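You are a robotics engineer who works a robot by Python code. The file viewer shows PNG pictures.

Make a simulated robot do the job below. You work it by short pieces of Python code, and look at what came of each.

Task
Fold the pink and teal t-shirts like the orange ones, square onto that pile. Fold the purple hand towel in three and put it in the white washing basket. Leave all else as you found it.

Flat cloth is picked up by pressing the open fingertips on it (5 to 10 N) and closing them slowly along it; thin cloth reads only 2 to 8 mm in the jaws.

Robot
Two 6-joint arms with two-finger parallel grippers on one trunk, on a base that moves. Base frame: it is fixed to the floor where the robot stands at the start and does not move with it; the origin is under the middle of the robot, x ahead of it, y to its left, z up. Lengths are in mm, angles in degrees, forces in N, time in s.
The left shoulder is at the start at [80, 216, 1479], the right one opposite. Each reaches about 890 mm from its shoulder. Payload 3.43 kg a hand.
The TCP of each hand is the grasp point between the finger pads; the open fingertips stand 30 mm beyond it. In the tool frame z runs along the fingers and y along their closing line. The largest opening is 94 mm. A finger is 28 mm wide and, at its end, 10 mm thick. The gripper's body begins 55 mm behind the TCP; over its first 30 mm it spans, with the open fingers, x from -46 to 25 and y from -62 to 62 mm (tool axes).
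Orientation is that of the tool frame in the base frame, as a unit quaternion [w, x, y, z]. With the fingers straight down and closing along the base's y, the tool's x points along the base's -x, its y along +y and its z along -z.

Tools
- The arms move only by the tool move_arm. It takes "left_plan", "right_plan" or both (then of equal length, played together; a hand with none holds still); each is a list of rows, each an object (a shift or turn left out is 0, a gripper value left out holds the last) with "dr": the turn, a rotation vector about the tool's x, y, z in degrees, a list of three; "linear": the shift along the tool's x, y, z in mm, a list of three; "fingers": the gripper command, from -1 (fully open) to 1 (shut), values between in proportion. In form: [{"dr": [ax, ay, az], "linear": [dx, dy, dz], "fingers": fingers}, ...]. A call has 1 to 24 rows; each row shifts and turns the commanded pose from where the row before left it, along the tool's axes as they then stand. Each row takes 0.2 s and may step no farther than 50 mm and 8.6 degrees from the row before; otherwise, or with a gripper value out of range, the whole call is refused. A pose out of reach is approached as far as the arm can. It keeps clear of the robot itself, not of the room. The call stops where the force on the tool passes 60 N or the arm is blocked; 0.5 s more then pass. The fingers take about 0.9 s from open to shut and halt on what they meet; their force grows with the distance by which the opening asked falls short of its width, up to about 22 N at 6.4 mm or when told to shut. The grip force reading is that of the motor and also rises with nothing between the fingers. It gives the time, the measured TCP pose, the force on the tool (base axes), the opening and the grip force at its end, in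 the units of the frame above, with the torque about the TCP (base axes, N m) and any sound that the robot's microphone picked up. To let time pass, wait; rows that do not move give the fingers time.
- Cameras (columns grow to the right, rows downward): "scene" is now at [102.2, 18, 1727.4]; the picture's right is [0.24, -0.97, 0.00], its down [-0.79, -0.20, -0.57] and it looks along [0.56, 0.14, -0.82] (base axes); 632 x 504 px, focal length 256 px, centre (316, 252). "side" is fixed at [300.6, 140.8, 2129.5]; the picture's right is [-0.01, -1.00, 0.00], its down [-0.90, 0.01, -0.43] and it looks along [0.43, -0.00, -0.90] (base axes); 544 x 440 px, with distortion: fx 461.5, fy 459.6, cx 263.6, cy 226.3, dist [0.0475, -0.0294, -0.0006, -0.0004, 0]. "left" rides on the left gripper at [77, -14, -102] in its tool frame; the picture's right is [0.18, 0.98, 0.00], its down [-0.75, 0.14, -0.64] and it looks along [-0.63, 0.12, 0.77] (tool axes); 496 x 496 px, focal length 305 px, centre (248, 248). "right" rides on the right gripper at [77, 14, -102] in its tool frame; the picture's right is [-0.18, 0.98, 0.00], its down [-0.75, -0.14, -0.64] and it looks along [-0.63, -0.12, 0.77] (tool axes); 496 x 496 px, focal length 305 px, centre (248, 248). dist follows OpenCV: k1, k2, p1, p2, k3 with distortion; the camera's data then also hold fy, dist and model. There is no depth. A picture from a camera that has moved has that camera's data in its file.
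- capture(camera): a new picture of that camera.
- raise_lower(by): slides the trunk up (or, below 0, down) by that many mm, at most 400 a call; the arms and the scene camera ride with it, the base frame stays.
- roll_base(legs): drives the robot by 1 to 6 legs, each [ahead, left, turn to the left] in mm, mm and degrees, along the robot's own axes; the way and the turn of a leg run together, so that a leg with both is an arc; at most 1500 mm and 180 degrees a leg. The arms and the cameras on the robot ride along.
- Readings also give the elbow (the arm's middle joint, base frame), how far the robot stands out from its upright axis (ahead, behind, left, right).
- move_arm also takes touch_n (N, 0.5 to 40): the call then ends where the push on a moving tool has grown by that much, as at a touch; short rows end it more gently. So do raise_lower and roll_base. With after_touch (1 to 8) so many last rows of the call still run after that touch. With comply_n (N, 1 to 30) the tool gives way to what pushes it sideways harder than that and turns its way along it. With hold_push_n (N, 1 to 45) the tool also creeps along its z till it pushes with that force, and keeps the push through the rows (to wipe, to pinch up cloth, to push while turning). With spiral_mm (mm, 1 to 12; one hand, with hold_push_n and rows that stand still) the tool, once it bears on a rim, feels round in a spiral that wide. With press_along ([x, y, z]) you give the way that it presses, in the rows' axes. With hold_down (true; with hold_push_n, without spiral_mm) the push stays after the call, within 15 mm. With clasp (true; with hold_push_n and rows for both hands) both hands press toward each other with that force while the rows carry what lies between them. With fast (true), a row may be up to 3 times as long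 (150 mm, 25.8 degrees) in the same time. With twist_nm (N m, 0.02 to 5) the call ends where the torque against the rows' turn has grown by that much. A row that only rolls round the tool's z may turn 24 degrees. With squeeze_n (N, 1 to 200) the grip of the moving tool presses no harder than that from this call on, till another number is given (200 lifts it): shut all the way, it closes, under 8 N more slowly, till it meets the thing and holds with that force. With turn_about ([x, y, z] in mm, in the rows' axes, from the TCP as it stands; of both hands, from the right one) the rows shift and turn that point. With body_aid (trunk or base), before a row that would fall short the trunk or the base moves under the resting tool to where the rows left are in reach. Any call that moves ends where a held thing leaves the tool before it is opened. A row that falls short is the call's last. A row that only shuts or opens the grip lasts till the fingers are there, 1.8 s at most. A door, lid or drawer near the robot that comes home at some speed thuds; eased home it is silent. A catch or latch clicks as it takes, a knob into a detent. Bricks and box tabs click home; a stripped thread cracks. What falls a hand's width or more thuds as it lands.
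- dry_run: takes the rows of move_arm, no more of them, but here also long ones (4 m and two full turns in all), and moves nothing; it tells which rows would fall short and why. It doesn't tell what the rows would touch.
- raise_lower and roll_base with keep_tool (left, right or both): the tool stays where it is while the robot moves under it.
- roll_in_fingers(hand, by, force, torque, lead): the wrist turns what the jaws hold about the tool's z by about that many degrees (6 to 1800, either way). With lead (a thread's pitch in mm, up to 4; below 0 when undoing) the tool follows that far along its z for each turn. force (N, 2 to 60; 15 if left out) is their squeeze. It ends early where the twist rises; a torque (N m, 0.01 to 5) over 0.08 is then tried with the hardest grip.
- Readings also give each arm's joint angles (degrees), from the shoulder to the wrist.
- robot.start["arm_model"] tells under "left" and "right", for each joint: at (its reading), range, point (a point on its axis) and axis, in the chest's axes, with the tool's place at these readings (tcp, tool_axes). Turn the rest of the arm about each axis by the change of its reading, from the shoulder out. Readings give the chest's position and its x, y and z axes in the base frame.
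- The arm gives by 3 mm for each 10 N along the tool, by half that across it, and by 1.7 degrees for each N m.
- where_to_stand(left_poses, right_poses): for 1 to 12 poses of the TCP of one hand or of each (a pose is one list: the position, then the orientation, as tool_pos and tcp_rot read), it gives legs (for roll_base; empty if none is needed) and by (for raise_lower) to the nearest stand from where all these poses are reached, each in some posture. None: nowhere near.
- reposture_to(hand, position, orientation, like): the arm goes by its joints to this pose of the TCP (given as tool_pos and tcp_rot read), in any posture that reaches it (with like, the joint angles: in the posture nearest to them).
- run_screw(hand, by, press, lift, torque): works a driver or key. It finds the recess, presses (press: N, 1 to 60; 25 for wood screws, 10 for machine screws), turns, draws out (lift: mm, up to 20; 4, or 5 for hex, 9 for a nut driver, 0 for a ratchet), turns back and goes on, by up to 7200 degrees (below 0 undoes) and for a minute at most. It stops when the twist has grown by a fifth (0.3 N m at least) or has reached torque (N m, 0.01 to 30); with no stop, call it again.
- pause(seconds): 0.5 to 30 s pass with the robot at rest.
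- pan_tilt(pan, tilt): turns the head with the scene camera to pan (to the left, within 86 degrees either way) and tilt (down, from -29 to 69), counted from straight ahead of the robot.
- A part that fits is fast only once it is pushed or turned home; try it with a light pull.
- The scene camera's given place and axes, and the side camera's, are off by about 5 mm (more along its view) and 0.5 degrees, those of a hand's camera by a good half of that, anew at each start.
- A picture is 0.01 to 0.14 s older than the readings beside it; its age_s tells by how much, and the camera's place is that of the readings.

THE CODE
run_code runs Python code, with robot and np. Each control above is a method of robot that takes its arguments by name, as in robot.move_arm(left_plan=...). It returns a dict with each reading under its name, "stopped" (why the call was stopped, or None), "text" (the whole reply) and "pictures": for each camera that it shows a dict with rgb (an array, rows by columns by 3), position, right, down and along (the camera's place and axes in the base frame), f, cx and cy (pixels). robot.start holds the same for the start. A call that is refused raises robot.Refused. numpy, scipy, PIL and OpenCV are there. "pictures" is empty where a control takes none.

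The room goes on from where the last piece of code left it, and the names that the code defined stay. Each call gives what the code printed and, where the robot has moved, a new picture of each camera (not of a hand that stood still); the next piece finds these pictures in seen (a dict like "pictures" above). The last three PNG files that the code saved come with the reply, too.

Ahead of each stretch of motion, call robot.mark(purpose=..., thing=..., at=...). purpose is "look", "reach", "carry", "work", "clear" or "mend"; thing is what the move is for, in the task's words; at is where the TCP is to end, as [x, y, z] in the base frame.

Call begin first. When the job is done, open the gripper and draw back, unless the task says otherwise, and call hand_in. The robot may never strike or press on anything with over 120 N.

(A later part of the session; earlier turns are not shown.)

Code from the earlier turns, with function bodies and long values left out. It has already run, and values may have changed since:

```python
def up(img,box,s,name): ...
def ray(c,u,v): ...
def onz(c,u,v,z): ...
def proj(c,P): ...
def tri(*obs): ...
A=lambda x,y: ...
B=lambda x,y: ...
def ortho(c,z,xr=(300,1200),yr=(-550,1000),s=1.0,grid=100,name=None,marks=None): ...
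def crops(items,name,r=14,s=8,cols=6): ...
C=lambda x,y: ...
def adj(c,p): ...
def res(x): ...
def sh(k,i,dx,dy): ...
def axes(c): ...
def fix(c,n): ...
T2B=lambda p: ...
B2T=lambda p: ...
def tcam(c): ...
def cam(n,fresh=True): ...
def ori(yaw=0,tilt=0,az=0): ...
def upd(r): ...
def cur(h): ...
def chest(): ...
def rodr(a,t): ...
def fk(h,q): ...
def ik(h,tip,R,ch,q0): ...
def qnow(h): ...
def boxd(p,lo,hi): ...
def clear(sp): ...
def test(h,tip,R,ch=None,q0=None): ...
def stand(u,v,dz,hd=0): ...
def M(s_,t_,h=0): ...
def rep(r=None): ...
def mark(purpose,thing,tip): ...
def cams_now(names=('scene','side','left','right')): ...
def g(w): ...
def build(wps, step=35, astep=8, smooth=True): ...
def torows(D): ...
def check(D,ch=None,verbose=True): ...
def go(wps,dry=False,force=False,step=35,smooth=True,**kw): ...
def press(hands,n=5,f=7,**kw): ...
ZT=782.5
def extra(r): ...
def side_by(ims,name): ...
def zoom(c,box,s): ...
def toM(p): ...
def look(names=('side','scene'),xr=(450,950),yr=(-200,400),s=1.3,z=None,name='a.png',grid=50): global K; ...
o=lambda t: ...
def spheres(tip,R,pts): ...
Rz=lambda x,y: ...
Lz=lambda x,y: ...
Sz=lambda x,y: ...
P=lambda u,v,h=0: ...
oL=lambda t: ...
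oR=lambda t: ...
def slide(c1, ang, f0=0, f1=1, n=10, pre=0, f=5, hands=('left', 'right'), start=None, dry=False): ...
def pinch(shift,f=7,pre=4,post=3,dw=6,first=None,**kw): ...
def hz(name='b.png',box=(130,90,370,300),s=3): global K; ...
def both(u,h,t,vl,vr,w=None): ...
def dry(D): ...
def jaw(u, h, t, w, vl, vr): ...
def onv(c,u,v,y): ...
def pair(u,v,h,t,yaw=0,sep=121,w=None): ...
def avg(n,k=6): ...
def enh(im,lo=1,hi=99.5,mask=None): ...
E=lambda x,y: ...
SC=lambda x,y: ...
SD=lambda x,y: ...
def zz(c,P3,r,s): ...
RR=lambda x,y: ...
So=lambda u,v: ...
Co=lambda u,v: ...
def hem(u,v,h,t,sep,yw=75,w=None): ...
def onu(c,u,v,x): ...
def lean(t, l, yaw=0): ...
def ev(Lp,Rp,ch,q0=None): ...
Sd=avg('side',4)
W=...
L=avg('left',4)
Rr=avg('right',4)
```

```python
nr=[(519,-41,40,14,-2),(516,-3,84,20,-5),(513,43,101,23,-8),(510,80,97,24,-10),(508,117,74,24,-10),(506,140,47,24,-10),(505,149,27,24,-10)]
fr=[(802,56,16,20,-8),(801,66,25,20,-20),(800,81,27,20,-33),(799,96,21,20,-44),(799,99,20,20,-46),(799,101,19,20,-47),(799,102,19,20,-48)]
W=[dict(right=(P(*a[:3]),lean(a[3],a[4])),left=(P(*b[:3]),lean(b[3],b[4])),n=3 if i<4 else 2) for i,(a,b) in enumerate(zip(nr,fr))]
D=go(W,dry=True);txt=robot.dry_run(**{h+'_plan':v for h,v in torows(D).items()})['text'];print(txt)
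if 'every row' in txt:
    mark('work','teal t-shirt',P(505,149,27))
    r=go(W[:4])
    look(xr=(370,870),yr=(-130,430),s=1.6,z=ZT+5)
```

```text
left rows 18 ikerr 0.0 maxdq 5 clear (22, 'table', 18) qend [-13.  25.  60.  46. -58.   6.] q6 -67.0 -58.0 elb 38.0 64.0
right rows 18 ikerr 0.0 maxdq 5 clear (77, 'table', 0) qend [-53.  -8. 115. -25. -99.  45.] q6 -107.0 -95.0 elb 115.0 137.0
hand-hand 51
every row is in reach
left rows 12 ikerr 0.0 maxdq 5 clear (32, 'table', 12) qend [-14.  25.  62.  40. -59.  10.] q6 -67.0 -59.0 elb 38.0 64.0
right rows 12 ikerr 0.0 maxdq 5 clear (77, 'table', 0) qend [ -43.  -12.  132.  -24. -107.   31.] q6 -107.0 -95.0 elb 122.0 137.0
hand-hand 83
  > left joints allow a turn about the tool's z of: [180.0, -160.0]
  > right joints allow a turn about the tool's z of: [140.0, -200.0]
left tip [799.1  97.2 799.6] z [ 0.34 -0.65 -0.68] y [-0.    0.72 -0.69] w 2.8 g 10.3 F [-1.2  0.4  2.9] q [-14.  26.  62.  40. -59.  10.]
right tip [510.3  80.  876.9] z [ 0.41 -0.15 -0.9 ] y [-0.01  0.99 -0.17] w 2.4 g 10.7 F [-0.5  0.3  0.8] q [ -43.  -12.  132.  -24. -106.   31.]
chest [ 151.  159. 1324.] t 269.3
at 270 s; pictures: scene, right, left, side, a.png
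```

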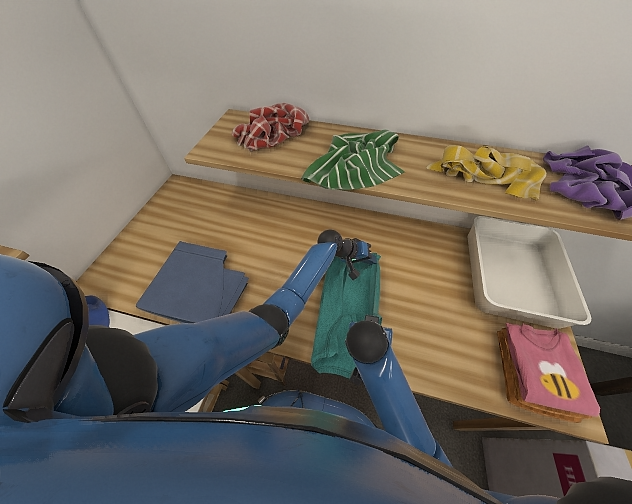

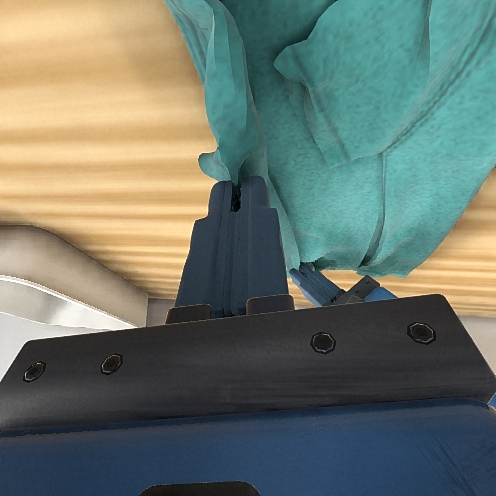

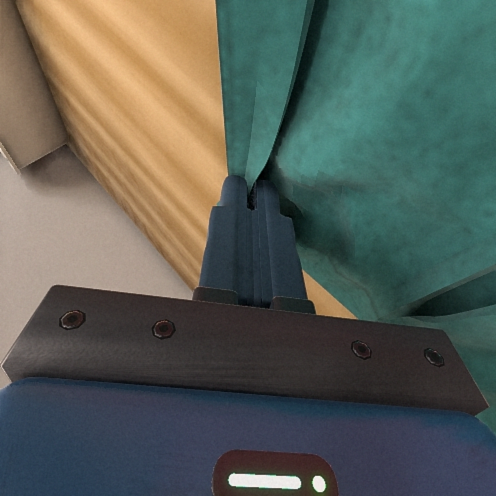

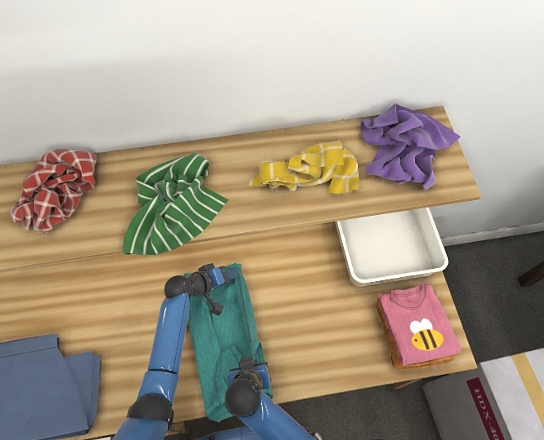

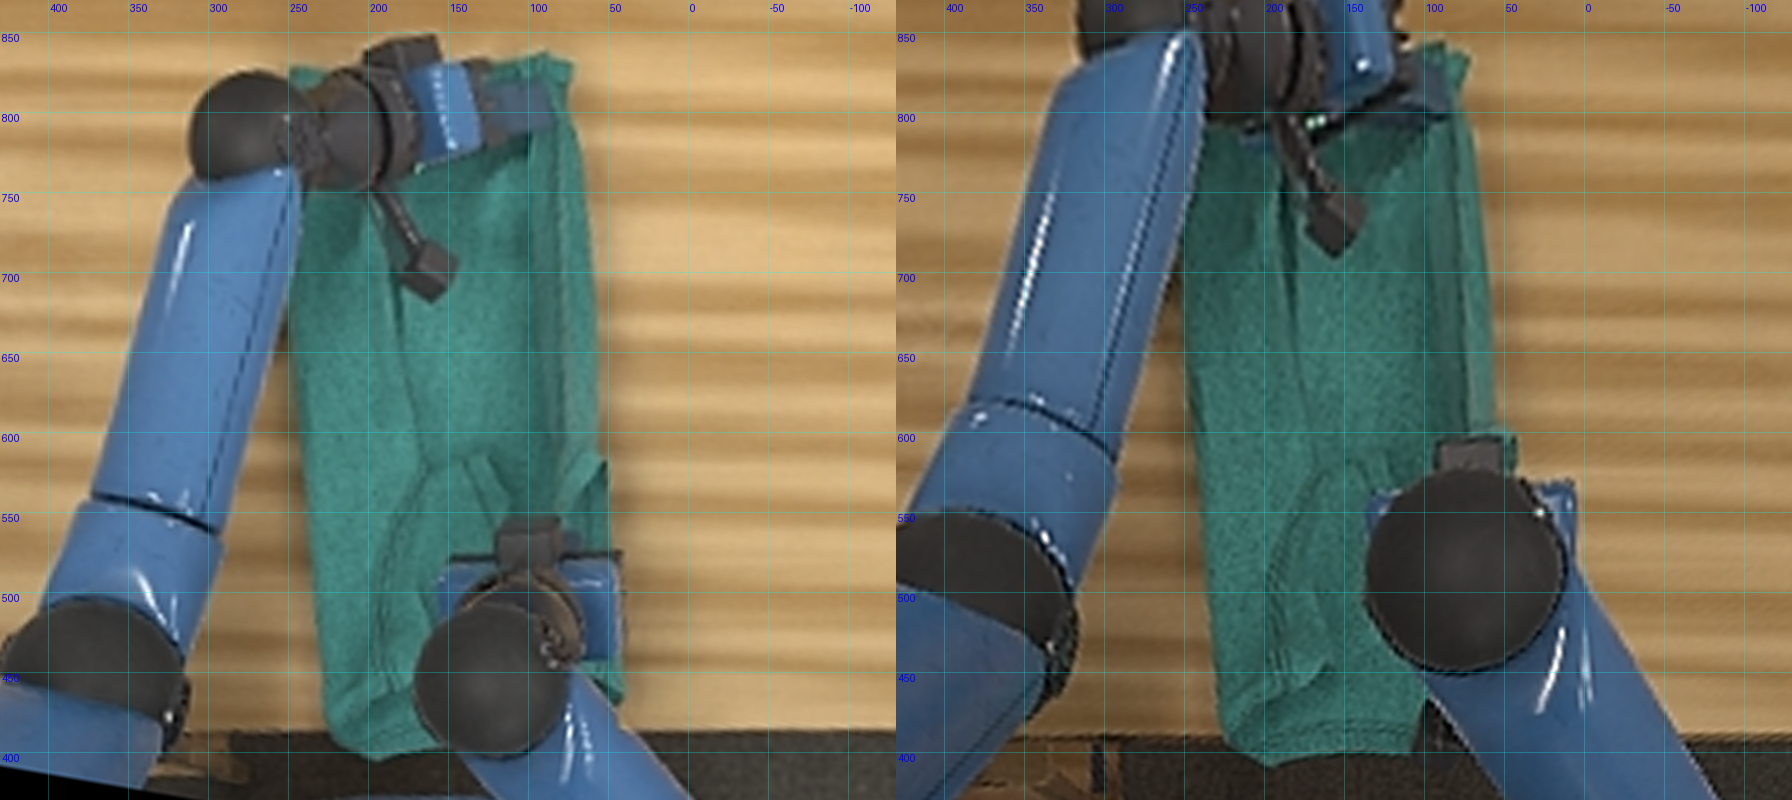

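```python
r=go(W[4:])
look(xr=(370,870),yr=(-130,430),s=1.6,z=ZT+5)
```

```text
left rows 6 ikerr 0.0 maxdq 2 clear (22, 'table', 6) qend [-12.  25.  61.  46. -58.   6.] q6 -59.0 -58.0 elb 61.0 62.0
right rows 6 ikerr 0.0 maxdq 4 clear (87, 'table', 6) qend [-54.  -8. 115. -25. -99.  45.] q6 -106.0 -99.0 elb 115.0 132.0
hand-hand 51
  > left joints allow a turn about the tool's z of: [170.0, -160.0]
  > right joints allow a turn about the tool's z of: [120.0, -210.0]
left tip [799.1 101.2 802.3] z [ 0.34 -0.7  -0.63] y [-0.    0.67 -0.74] w 2.8 g 10.8 F [-1.8  1.1  3.7] q [-12.  25.  61.  46. -58.   6.]
right tip [505.6 149.1 808.8] z [ 0.41 -0.17 -0.9 ] y [ 0.01  0.98 -0.18] w 2.4 g 11.4 F [0.6 0.2 0.8] q [ -54.   -8.  115.  -26. -100.   46.]
chest [ 151.  159. 1324.] t 271.2
at 271 s; pictures: scene, right, left, side, a.png
```

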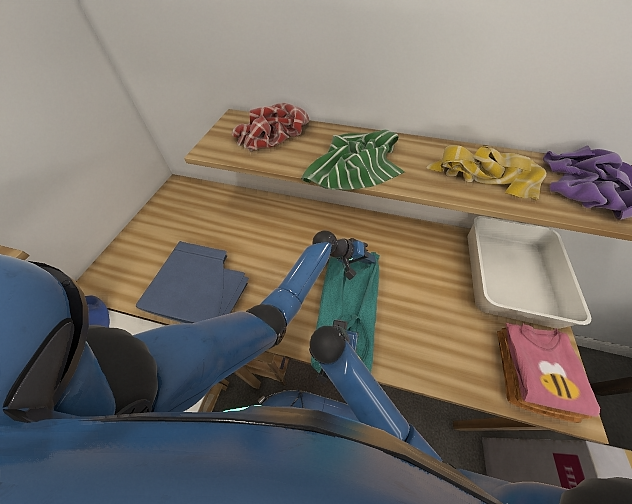

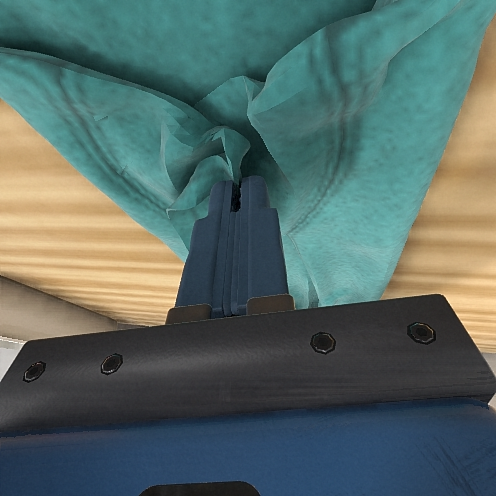

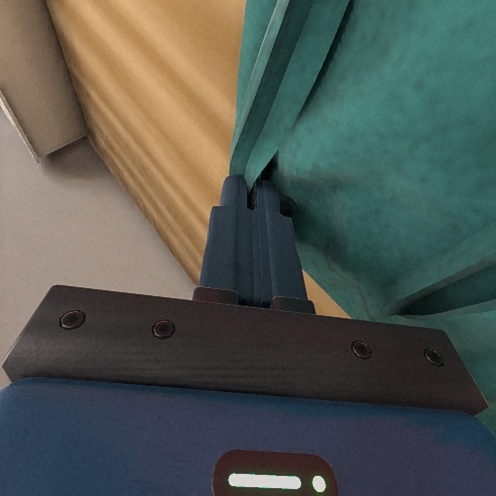

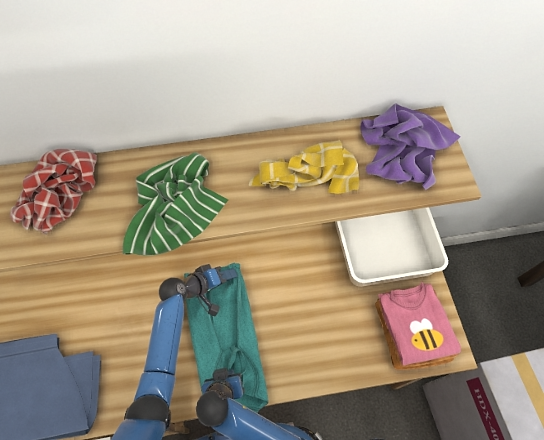

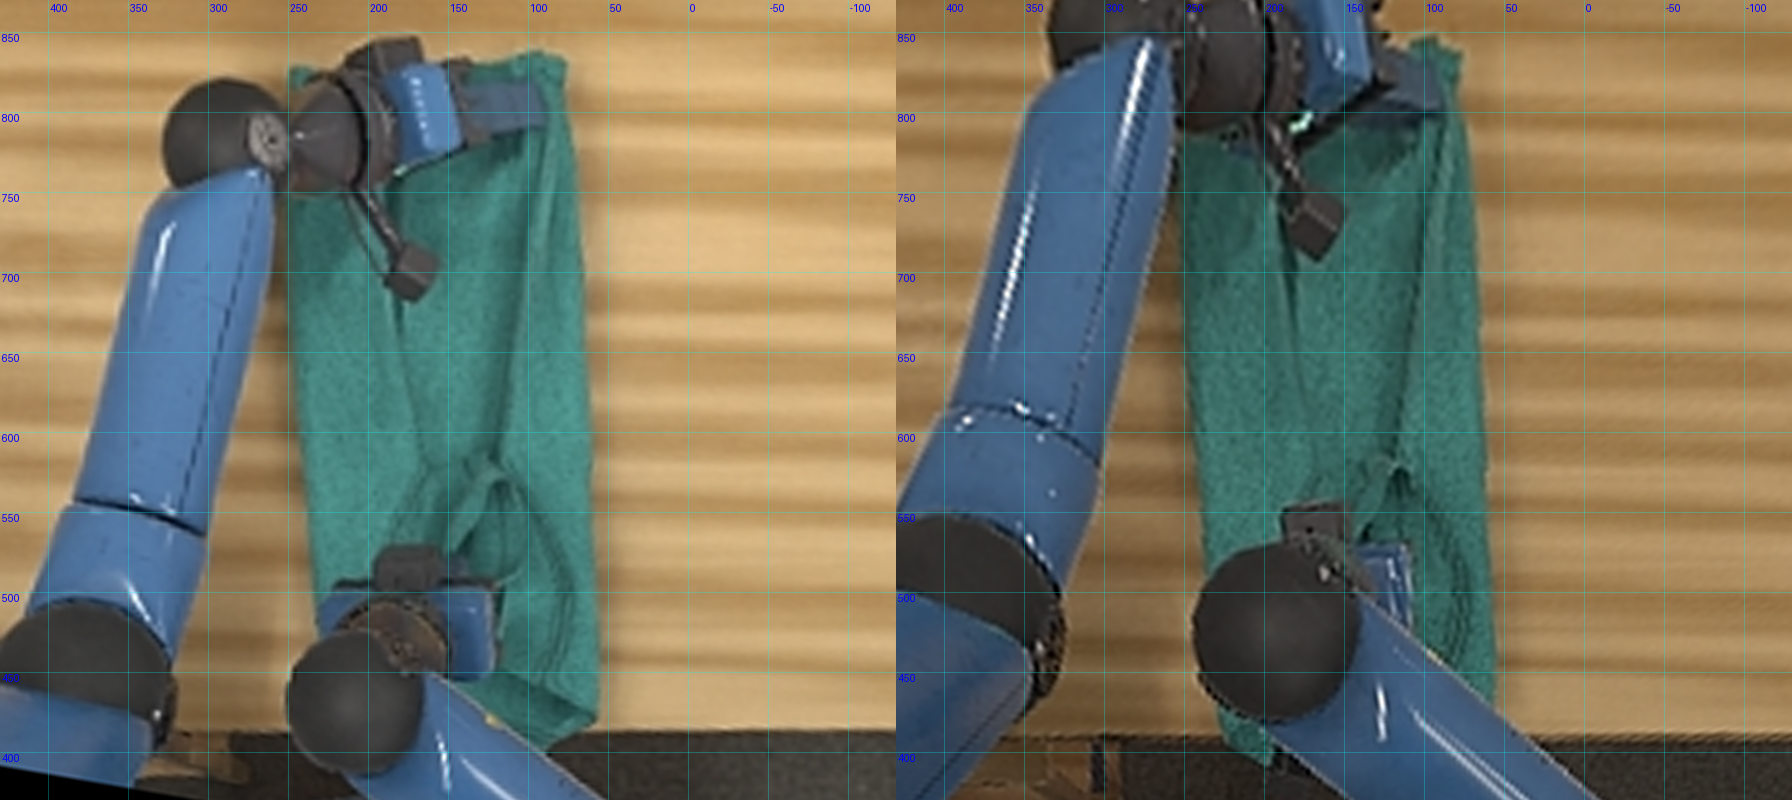

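```python
L=avg('left',6);Rr=avg('right',6);Sd=avg('side',6)
side_by([enh(zoom(Rr,(90,30,350,290),3.4),lo=.3),enh(ortho(Sd,ZT+10,xr=(380,860),yr=(30,280),s=1.85,grid=0))],'a.png')
ortho(Rr,ZT+14,xr=(400,620),yr=(40,260),s=4,grid=20,name='b.png')
```

```text
at 271 s; pictures: a.png, b.png
```

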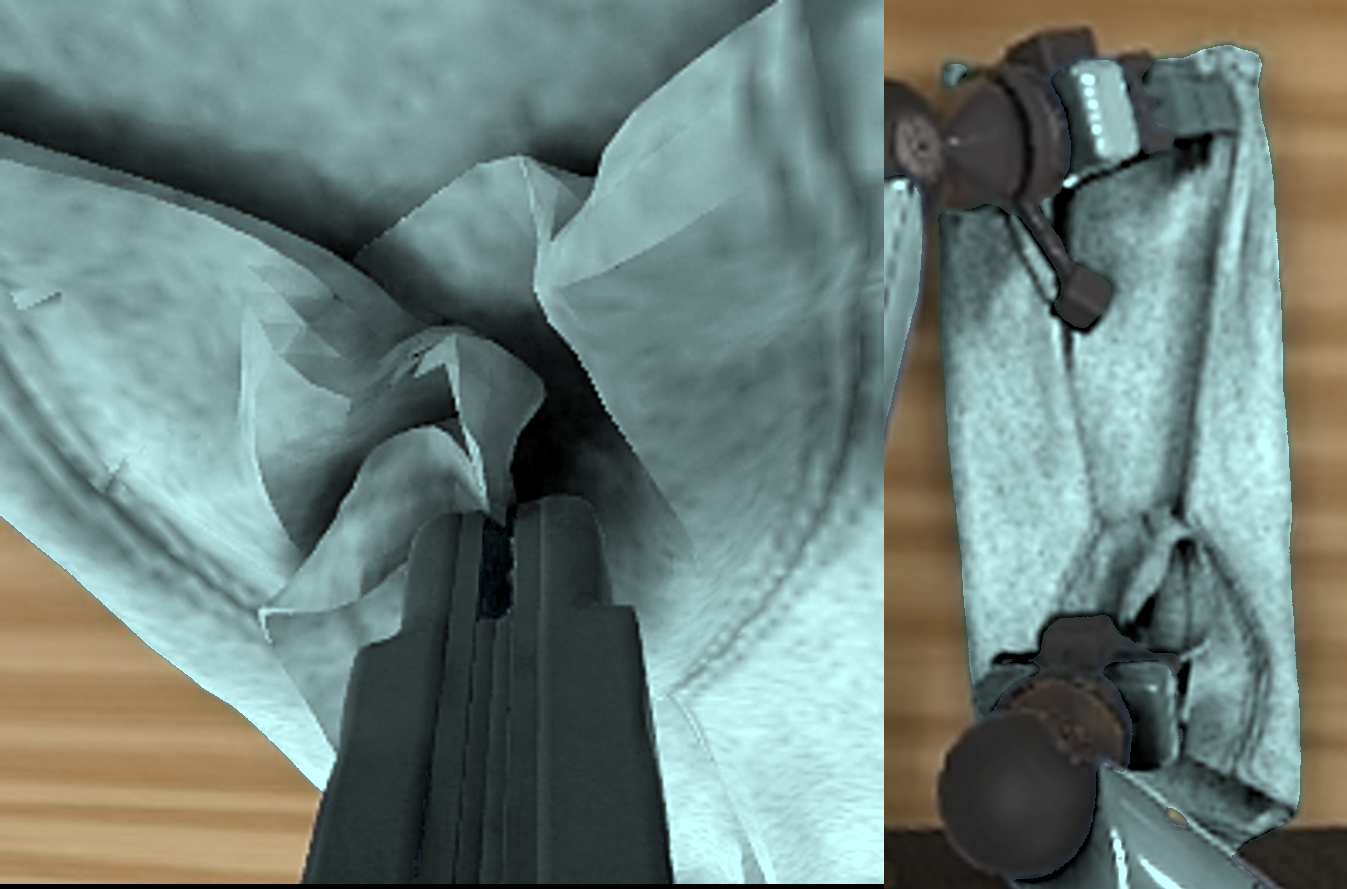

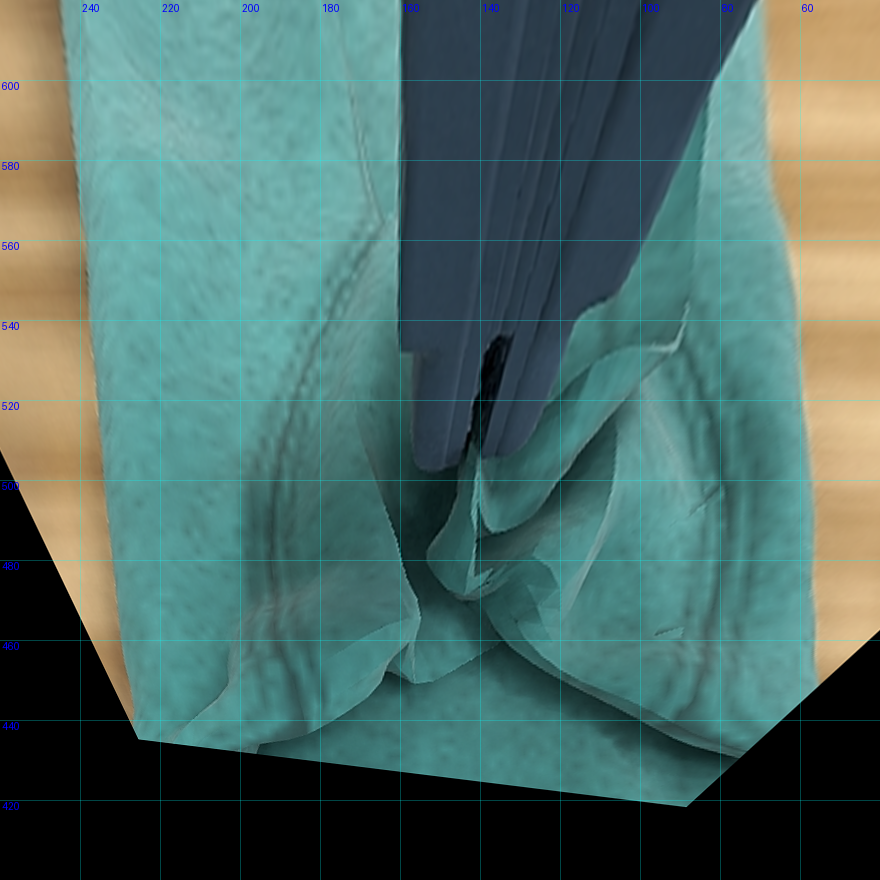

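```python
W=[dict(left=(P(799,103,20),lean(20,-48),0),right=(P(505,156,26),lean(23,-10),0),n=1),
   dict(left=(P(799,105,24),lean(20,-48),22),right=(P(505,159,26),lean(22,-9),24),n=1),
   dict(left=(P(799,108,27),lean(20,-47),22),right=(P(505,163,27),lean(21,-7),24),n=2),
   dict(left=(P(799,122,44),lean(20,-36),22),right=(P(506,170,52),lean(19,-2),22),n=2),
   dict(left=(P(802,85,46),lean(17,-18),12),right=(P(510,115,56),lean(16,0),12),n=3),
   dict(left=(P(806,70,36),lean(15,-8),8),right=(P(512,78,42),lean(14,0),8),n=2)]
mark('clear','teal t-shirt',P(512,78,42))
D=go(W,dry=True);txt=robot.dry_run(**{h+'_plan':v for h,v in torows(D).items()})['text'];print(txt)
```

```text
left rows 11 ikerr 0.0 maxdq 8 clear (23, 'table', 0) qend [-28.  41.  51.  -0. -74.  29.] q6 -75.0 -58.0 elb 51.0 71.0
right rows 11 ikerr 0.0 maxdq 5 clear (86, 'table', 0) qend [ -31.  -13.  126.   -7. -101.   29.] q6 -103.0 -100.0 elb 114.0 126.0
hand-hand 31
every row is in reach
at 271 s; pictures: scene, side
```

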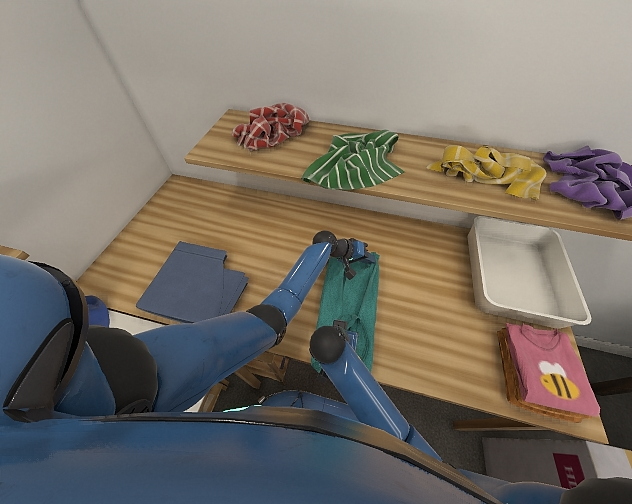

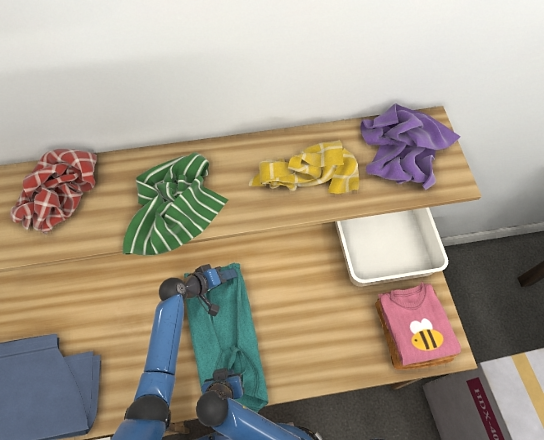

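```python
r=go(W[:4])
L1=avg('left',5);R1=avg('right',5);Sd=avg('side',5)
side_by([enh(zoom(L1,(60,0,360,260),3)),enh(zoom(R1,(60,0,360,260),3),lo=.3)],'a.png')
side_by([ortho(L1,ZT+12,xr=(680,880),yr=(30,230),s=4,grid=20),ortho(R1,ZT+14,xr=(420,620),yr=(40,240),s=4,grid=20)],'b.png')
enh(ortho(Sd,ZT+10,xr=(380,860),yr=(30,280),s=1.85,grid=0)).save('c.png')
```

```text
left rows 6 ikerr 0.0 maxdq 8 clear (23, 'table', 0) qend [-14.  24.  71.  29. -67.  16.] q6 -67.0 -58.0 elb 60.0 71.0
right rows 6 ikerr 0.0 maxdq 3 clear (86, 'table', 0) qend [ -50.   -5.  120.  -16. -103.   44.] q6 -103.0 -100.0 elb 114.0 120.0
hand-hand 31
  > left joints allow a turn about the tool's z of: [180.0, -150.0]
  > right joints allow a turn about the tool's z of: [70.0, -210.0]
left tip [798.4 122.4 826.1] z [ 0.34 -0.55 -0.76] y [-0.    0.81 -0.59] w 21.7 g 0.0 F [-2.8  3.   0.7] q [-14.  24.  72.  29. -67.  17.]
right tip [506.1 169.3 835.1] z [ 0.33 -0.03 -0.94] y [-0.    1.   -0.04] w 21.3 g 0.1 F [-0.2 -0.7  1.4] q [ -50.   -6.  120.  -16. -103.   44.]
chest [ 151.  159. 1324.] t 273.0
at 274 s; pictures: scene, right, left, side, a.png, b.png, c.png
```

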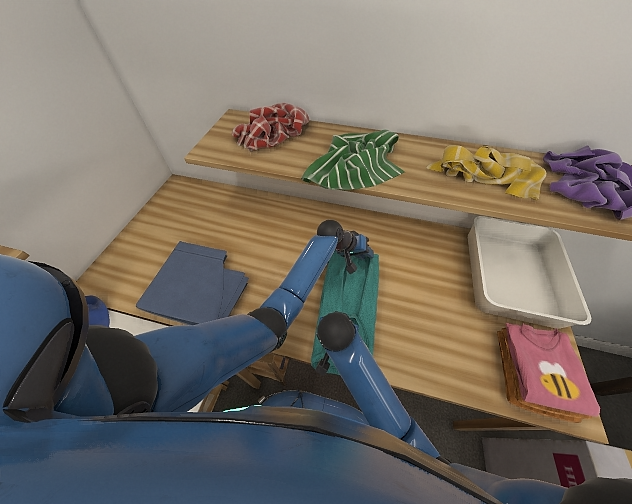

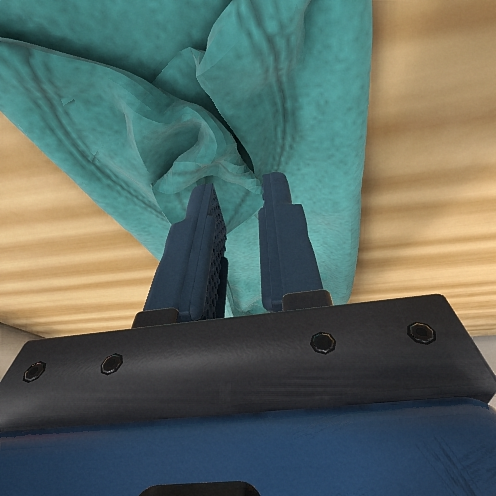

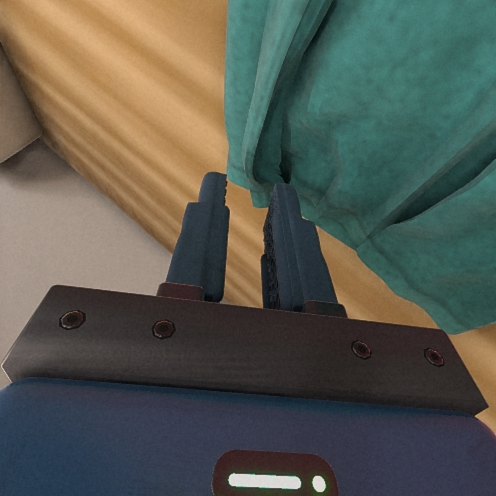

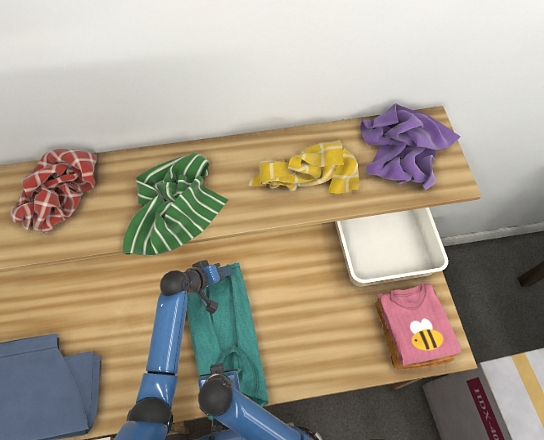

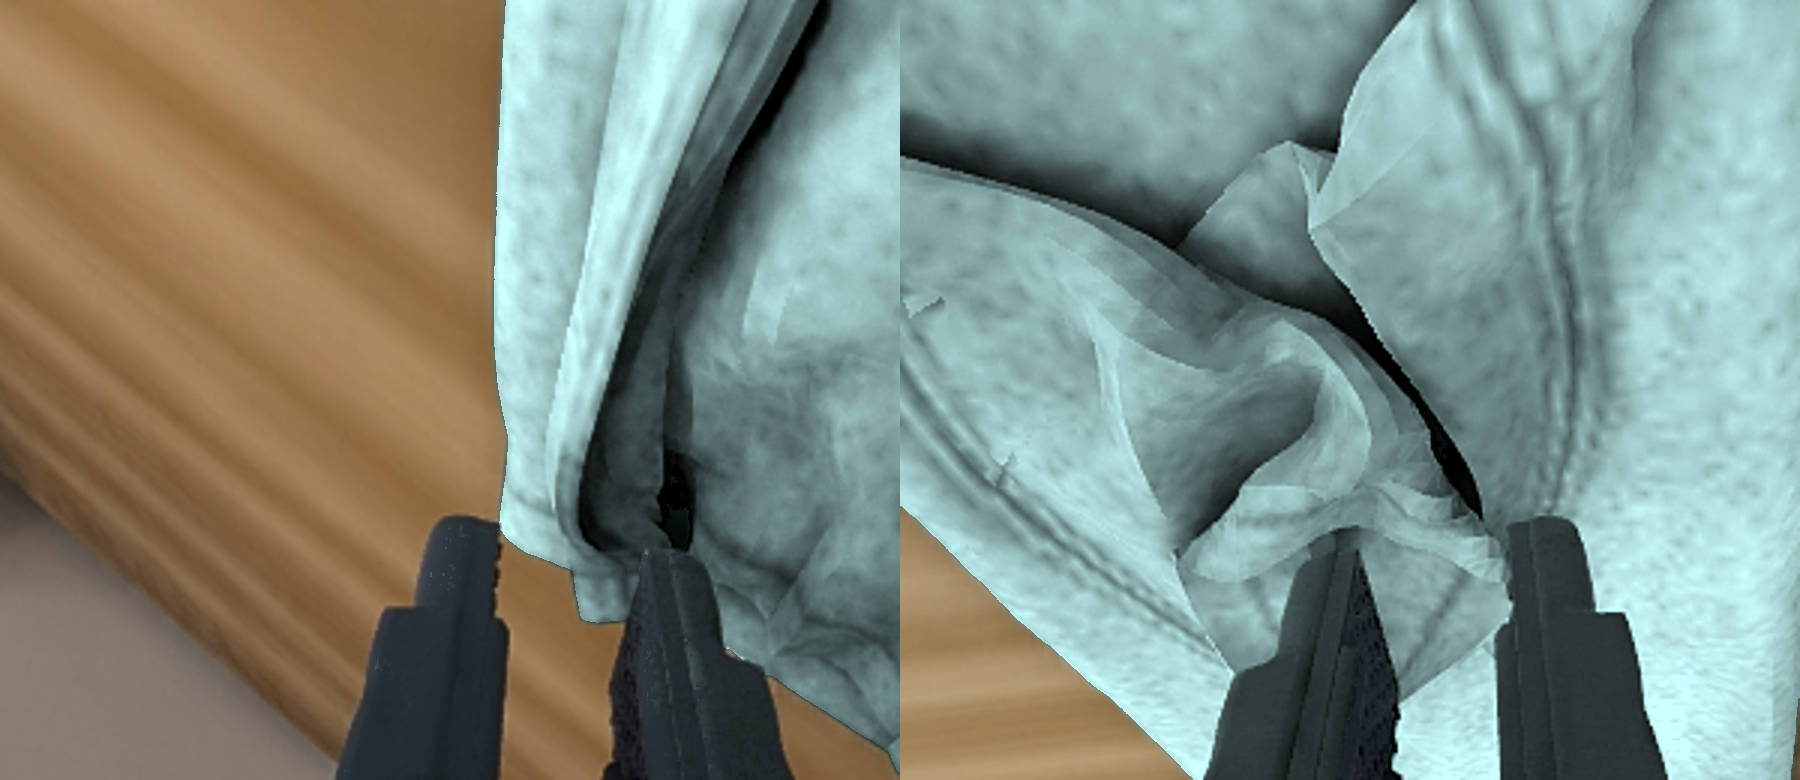

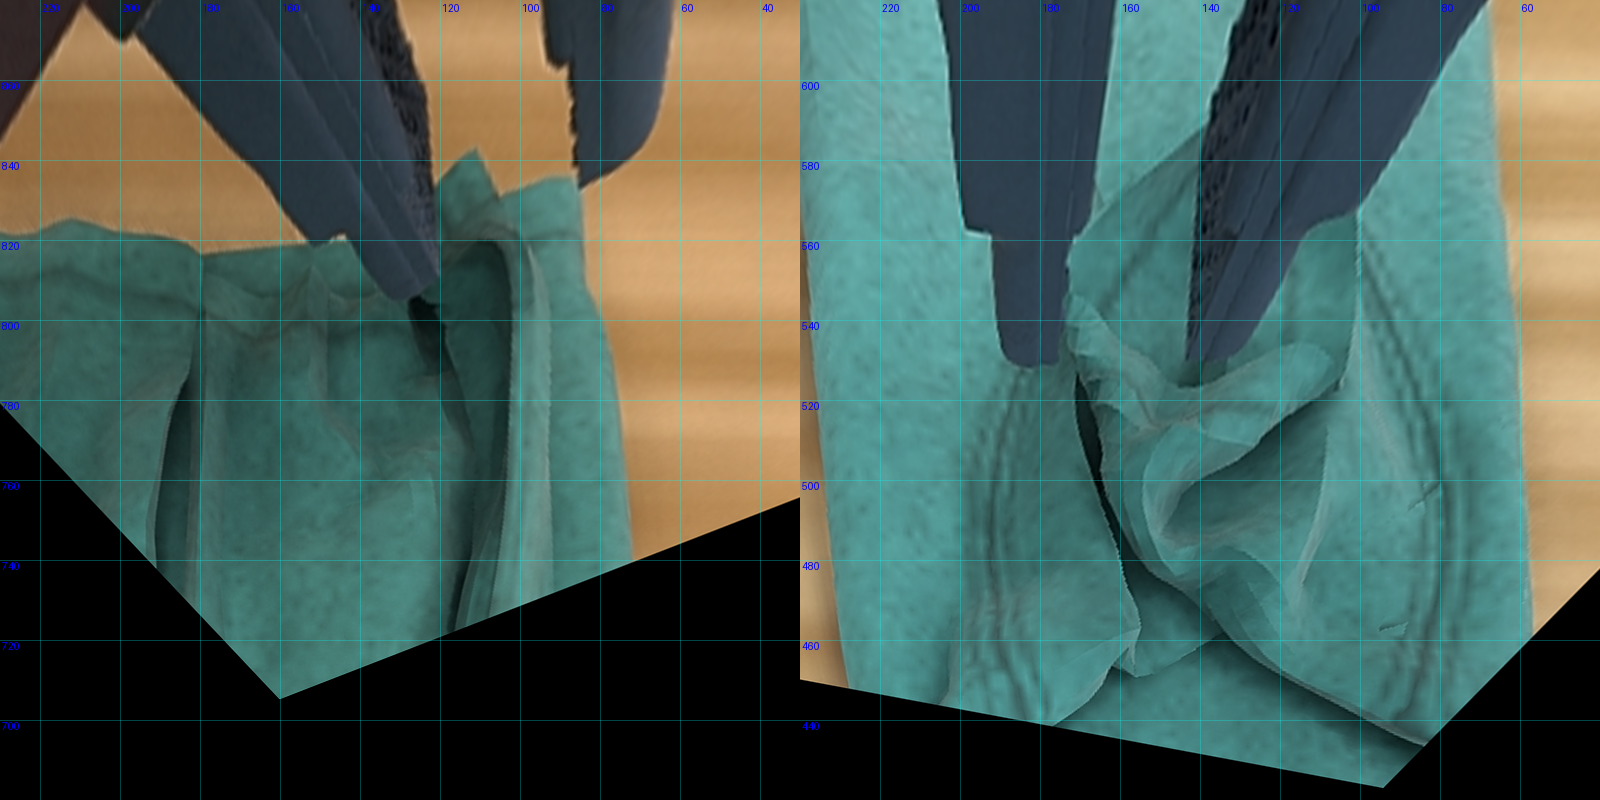

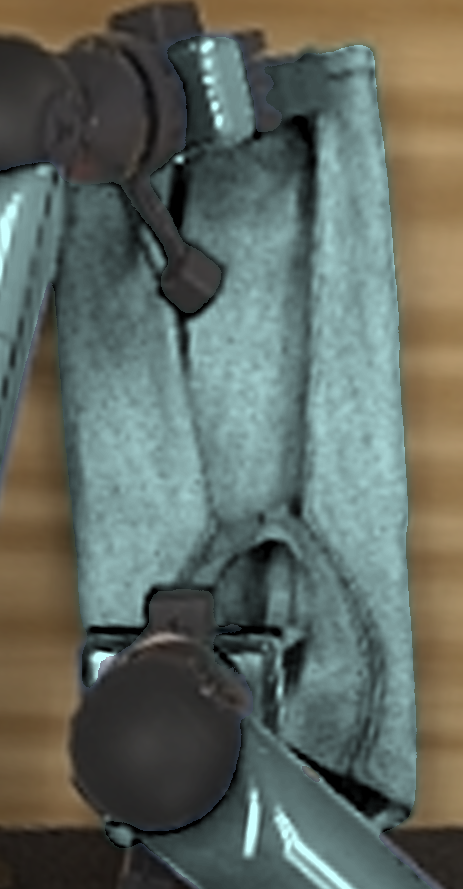

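```python
W=[dict(left=(P(802,85,44),lean(17,-18),12),right=(P(514,115,54),lean(16,0),12),n=3),
   dict(left=(P(806,72,32),lean(14,-6),8),right=(P(520,78,38),lean(13,0),8),n=2),
   dict(left=(P(806,73,17.5),lean(13,0),8),right=(P(522,78,19),lean(12,0),8),n=2),
   dict(left=(P(806,100,17),lean(13,0),8),right=(P(519,135,20),lean(12,6),8),n=4),
   dict(left=(P(806,130,17.5),lean(13,-4),8),right=(P(516,188,22),lean(13,14),8),n=4),
   dict(left=(P(795,165,42),lean(15,-8),14),right=(P(530,195,54),lean(15,18),14),n=2)]
mark('work','teal t-shirt',P(516,188,22))
D=go(W,dry=True);txt=robot.dry_run(**{h+'_plan':v for h,v in torows(D).items()})['text'];print(txt)
if 'every row' in txt:
    r=go(W)
    L1=avg('left',5);R1=avg('right',5);Sd=avg('side',5)
    side_by([ortho(L1,ZT+10,xr=(680,880),yr=(50,270),s=4,grid=20),ortho(R1,ZT+14,xr=(420,620),yr=(40,260),s=4,grid=20)],'b.png')
    enh(ortho(Sd,ZT+10,xr=(380,860),yr=(30,280),s=1.85,grid=0)).save('c.png')
```

```text
left rows 17 ikerr 0.0 maxdq 9 clear (27, 'green', 17) qend [-19.  30.  70.   2. -83.  21.] q6 -83.0 -67.0 elb 34.0 72.0
right rows 17 ikerr 0.0 maxdq 5 clear (82, 'table', 15) qend [-37.  -7. 120.   5. -91.  41.] q6 -103.0 -89.0 elb 116.0 125.0
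hand-hand 24
every row is in reach
left rows 17 ikerr 0.0 maxdq 9 clear (27, 'green', 17) qend [-19.  30.  70.   2. -83.  21.] q6 -83.0 -67.0 elb 34.0 72.0
right rows 17 ikerr 0.0 maxdq 5 clear (82, 'table', 15) qend [-37.  -7. 120.   5. -91.  41.] q6 -103.0 -89.0 elb 116.0 125.0
hand-hand 24
  > left joints allow a turn about the tool's z of: [190.0, -150.0]
  > right joints allow a turn about the tool's z of: [50.0, -210.0]
left tip [795.8 164.  824.5] z [ 0.26 -0.13 -0.96] y [ 0.    0.99 -0.14] w 13.6 g 0.0 F [-0.9  2.1  1.6] q [-20.  30.  70.   2. -83.  20.]
right tip [529.9 195.  835.9] z [ 0.25  0.3  -0.92] y [-0.01  0.95  0.31] w 14.3 g 0.1 F [-0.5  0.4  1.9] q [-37.  -7. 120.   5. -91.  40.]
chest [ 151.  158. 1324.] t 277.6
at 278 s; pictures: scene, right, left, side, b.png, c.png
```

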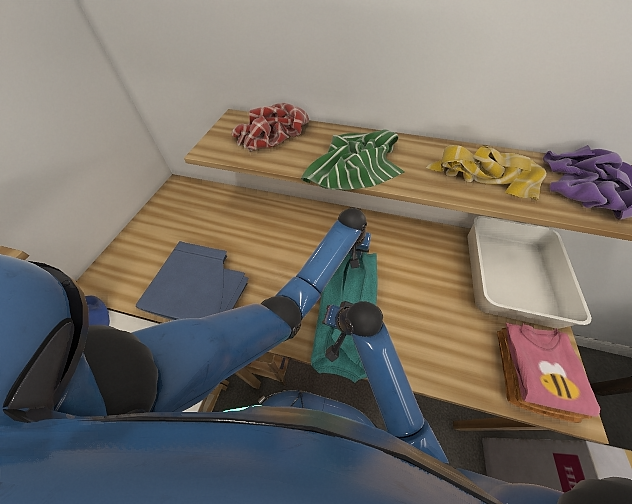

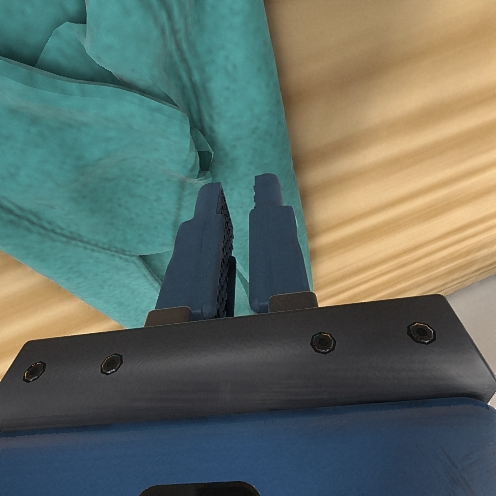

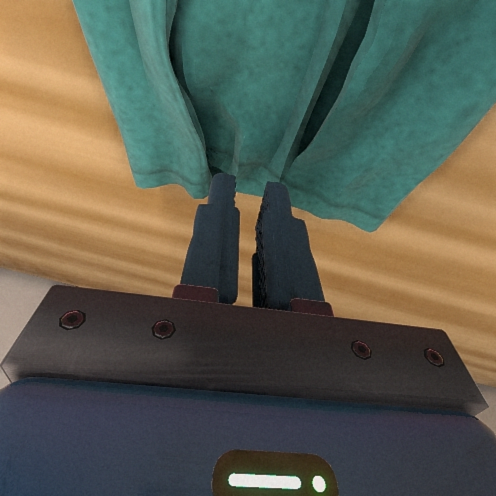

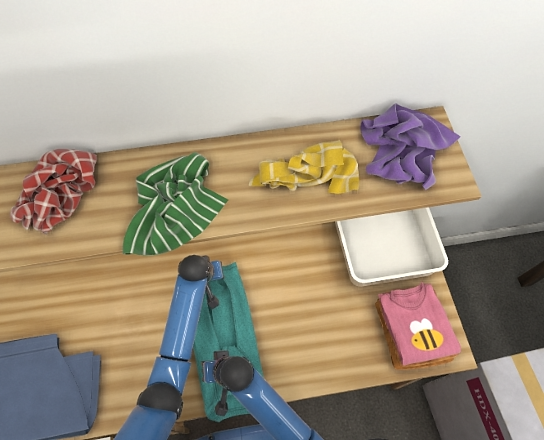

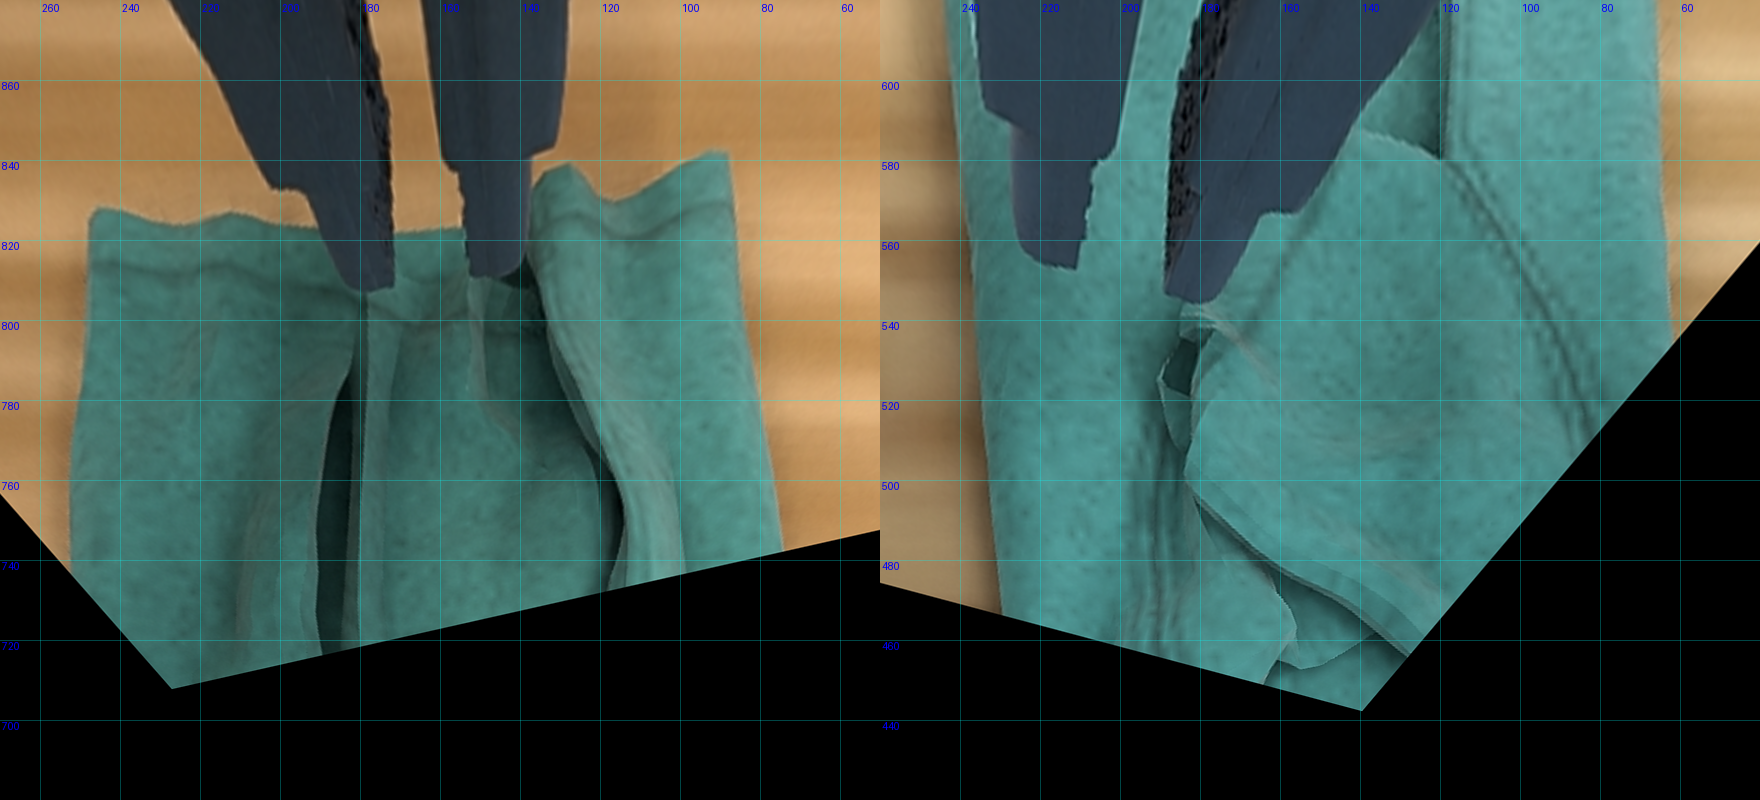

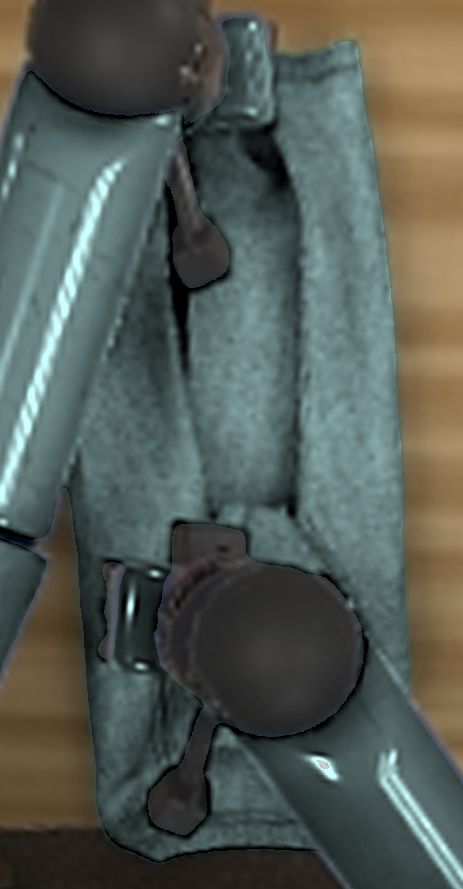

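```python
YW=3.6
pp=pair(803,167,24,2,YW,121,40)
W=[dict(left=(P(785,222,34),ori(-30,10,0),24),right=(P(610,110,56),ori(30,10,0),24),n=4),
   dict(left=(P(790,232,30),ori(-62,6,0),34),right=(P(735,95,42),ori(65,6,0),34),n=4),
   dict(**pp,n=4)]
D=go(W,dry=True);dry(D)
```

```text
left rows 14 ikerr 0.0 maxdq 7 clear (17, 'shelf', 11) qend [-15.  40.  52.  -1. -90. -72.] q6 -91.0 -83.0 elb 52.0 71.0
right rows 14 ikerr 0.0 maxdq 10 clear (16, 'shelf', 12) qend [-16.  43.  46.  -0. -87. -78.] q6 -106.0 -87.0 elb 46.0 120.0
hand-hand 24
every row is in reach
at 278 s; pictures: scene, side
```

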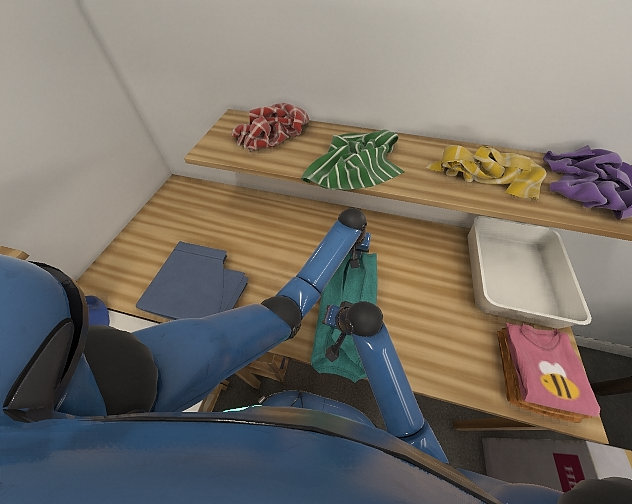

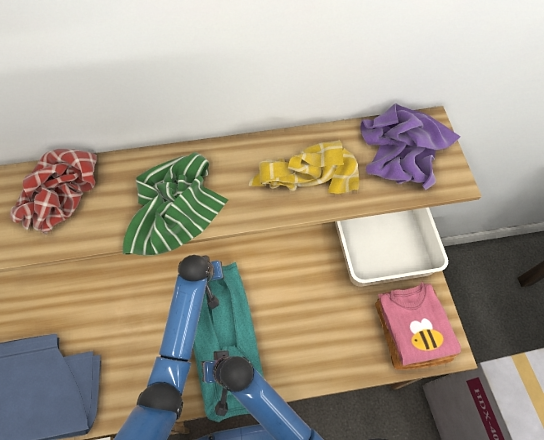

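```python
W[2]=dict(**pair(803,167,25,0,YW,121,40),n=4)
mark('reach','teal t-shirt',P(803,167,4))
r=go(W)
L1=avg('left',4);R1=avg('right',4);Sd=avg('side',4)
side_by([ortho(L1,ZT+6,xr=(720,880),yr=(130,290),s=5,grid=20),ortho(R1,ZT+6,xr=(720,880),yr=(40,200),s=5,grid=20)],'b.png')
ortho(Sd,ZT+8,xr=(360,700),yr=(20,280),s=3,grid=20,name='c.png')
```

```text
left rows 14 ikerr 0.0 maxdq 7 clear (17, 'shelf', 11) qend [-14.  42.  48.   0. -90. -72.] q6 -91.0 -83.0 elb 48.0 71.0
right rows 14 ikerr 0.0 maxdq 12 clear (14, 'shelf', 12) qend [-16.  45.  42.  -0. -87. -78.] q6 -106.0 -87.0 elb 42.0 120.0
hand-hand 24
  > left joints allow a turn about the tool's z of: [100.0, -240.0]
  > right joints allow a turn about the tool's z of: [250.0, -90.0]
left tip [798.4 228.1 807.9] z [ 0.01 -0.   -1.  ] y [1.   0.07 0.01] w 38.5 g 0.0 F [-2.1  1.9  0.9] q [-14.  41.  49.  -0. -90. -72.]
right tip [806.4 106.1 808.4] z [ 0.  0. -1.] y [-1.   -0.06 -0.  ] w 38.1 g 0.0 F [-0.9  0.2  0.8] q [-16.  45.  42.   0. -87. -78.]
chest [ 150.  159. 1324.] t 281.0
at 281 s; pictures: scene, right, left, side, b.png, c.png
```

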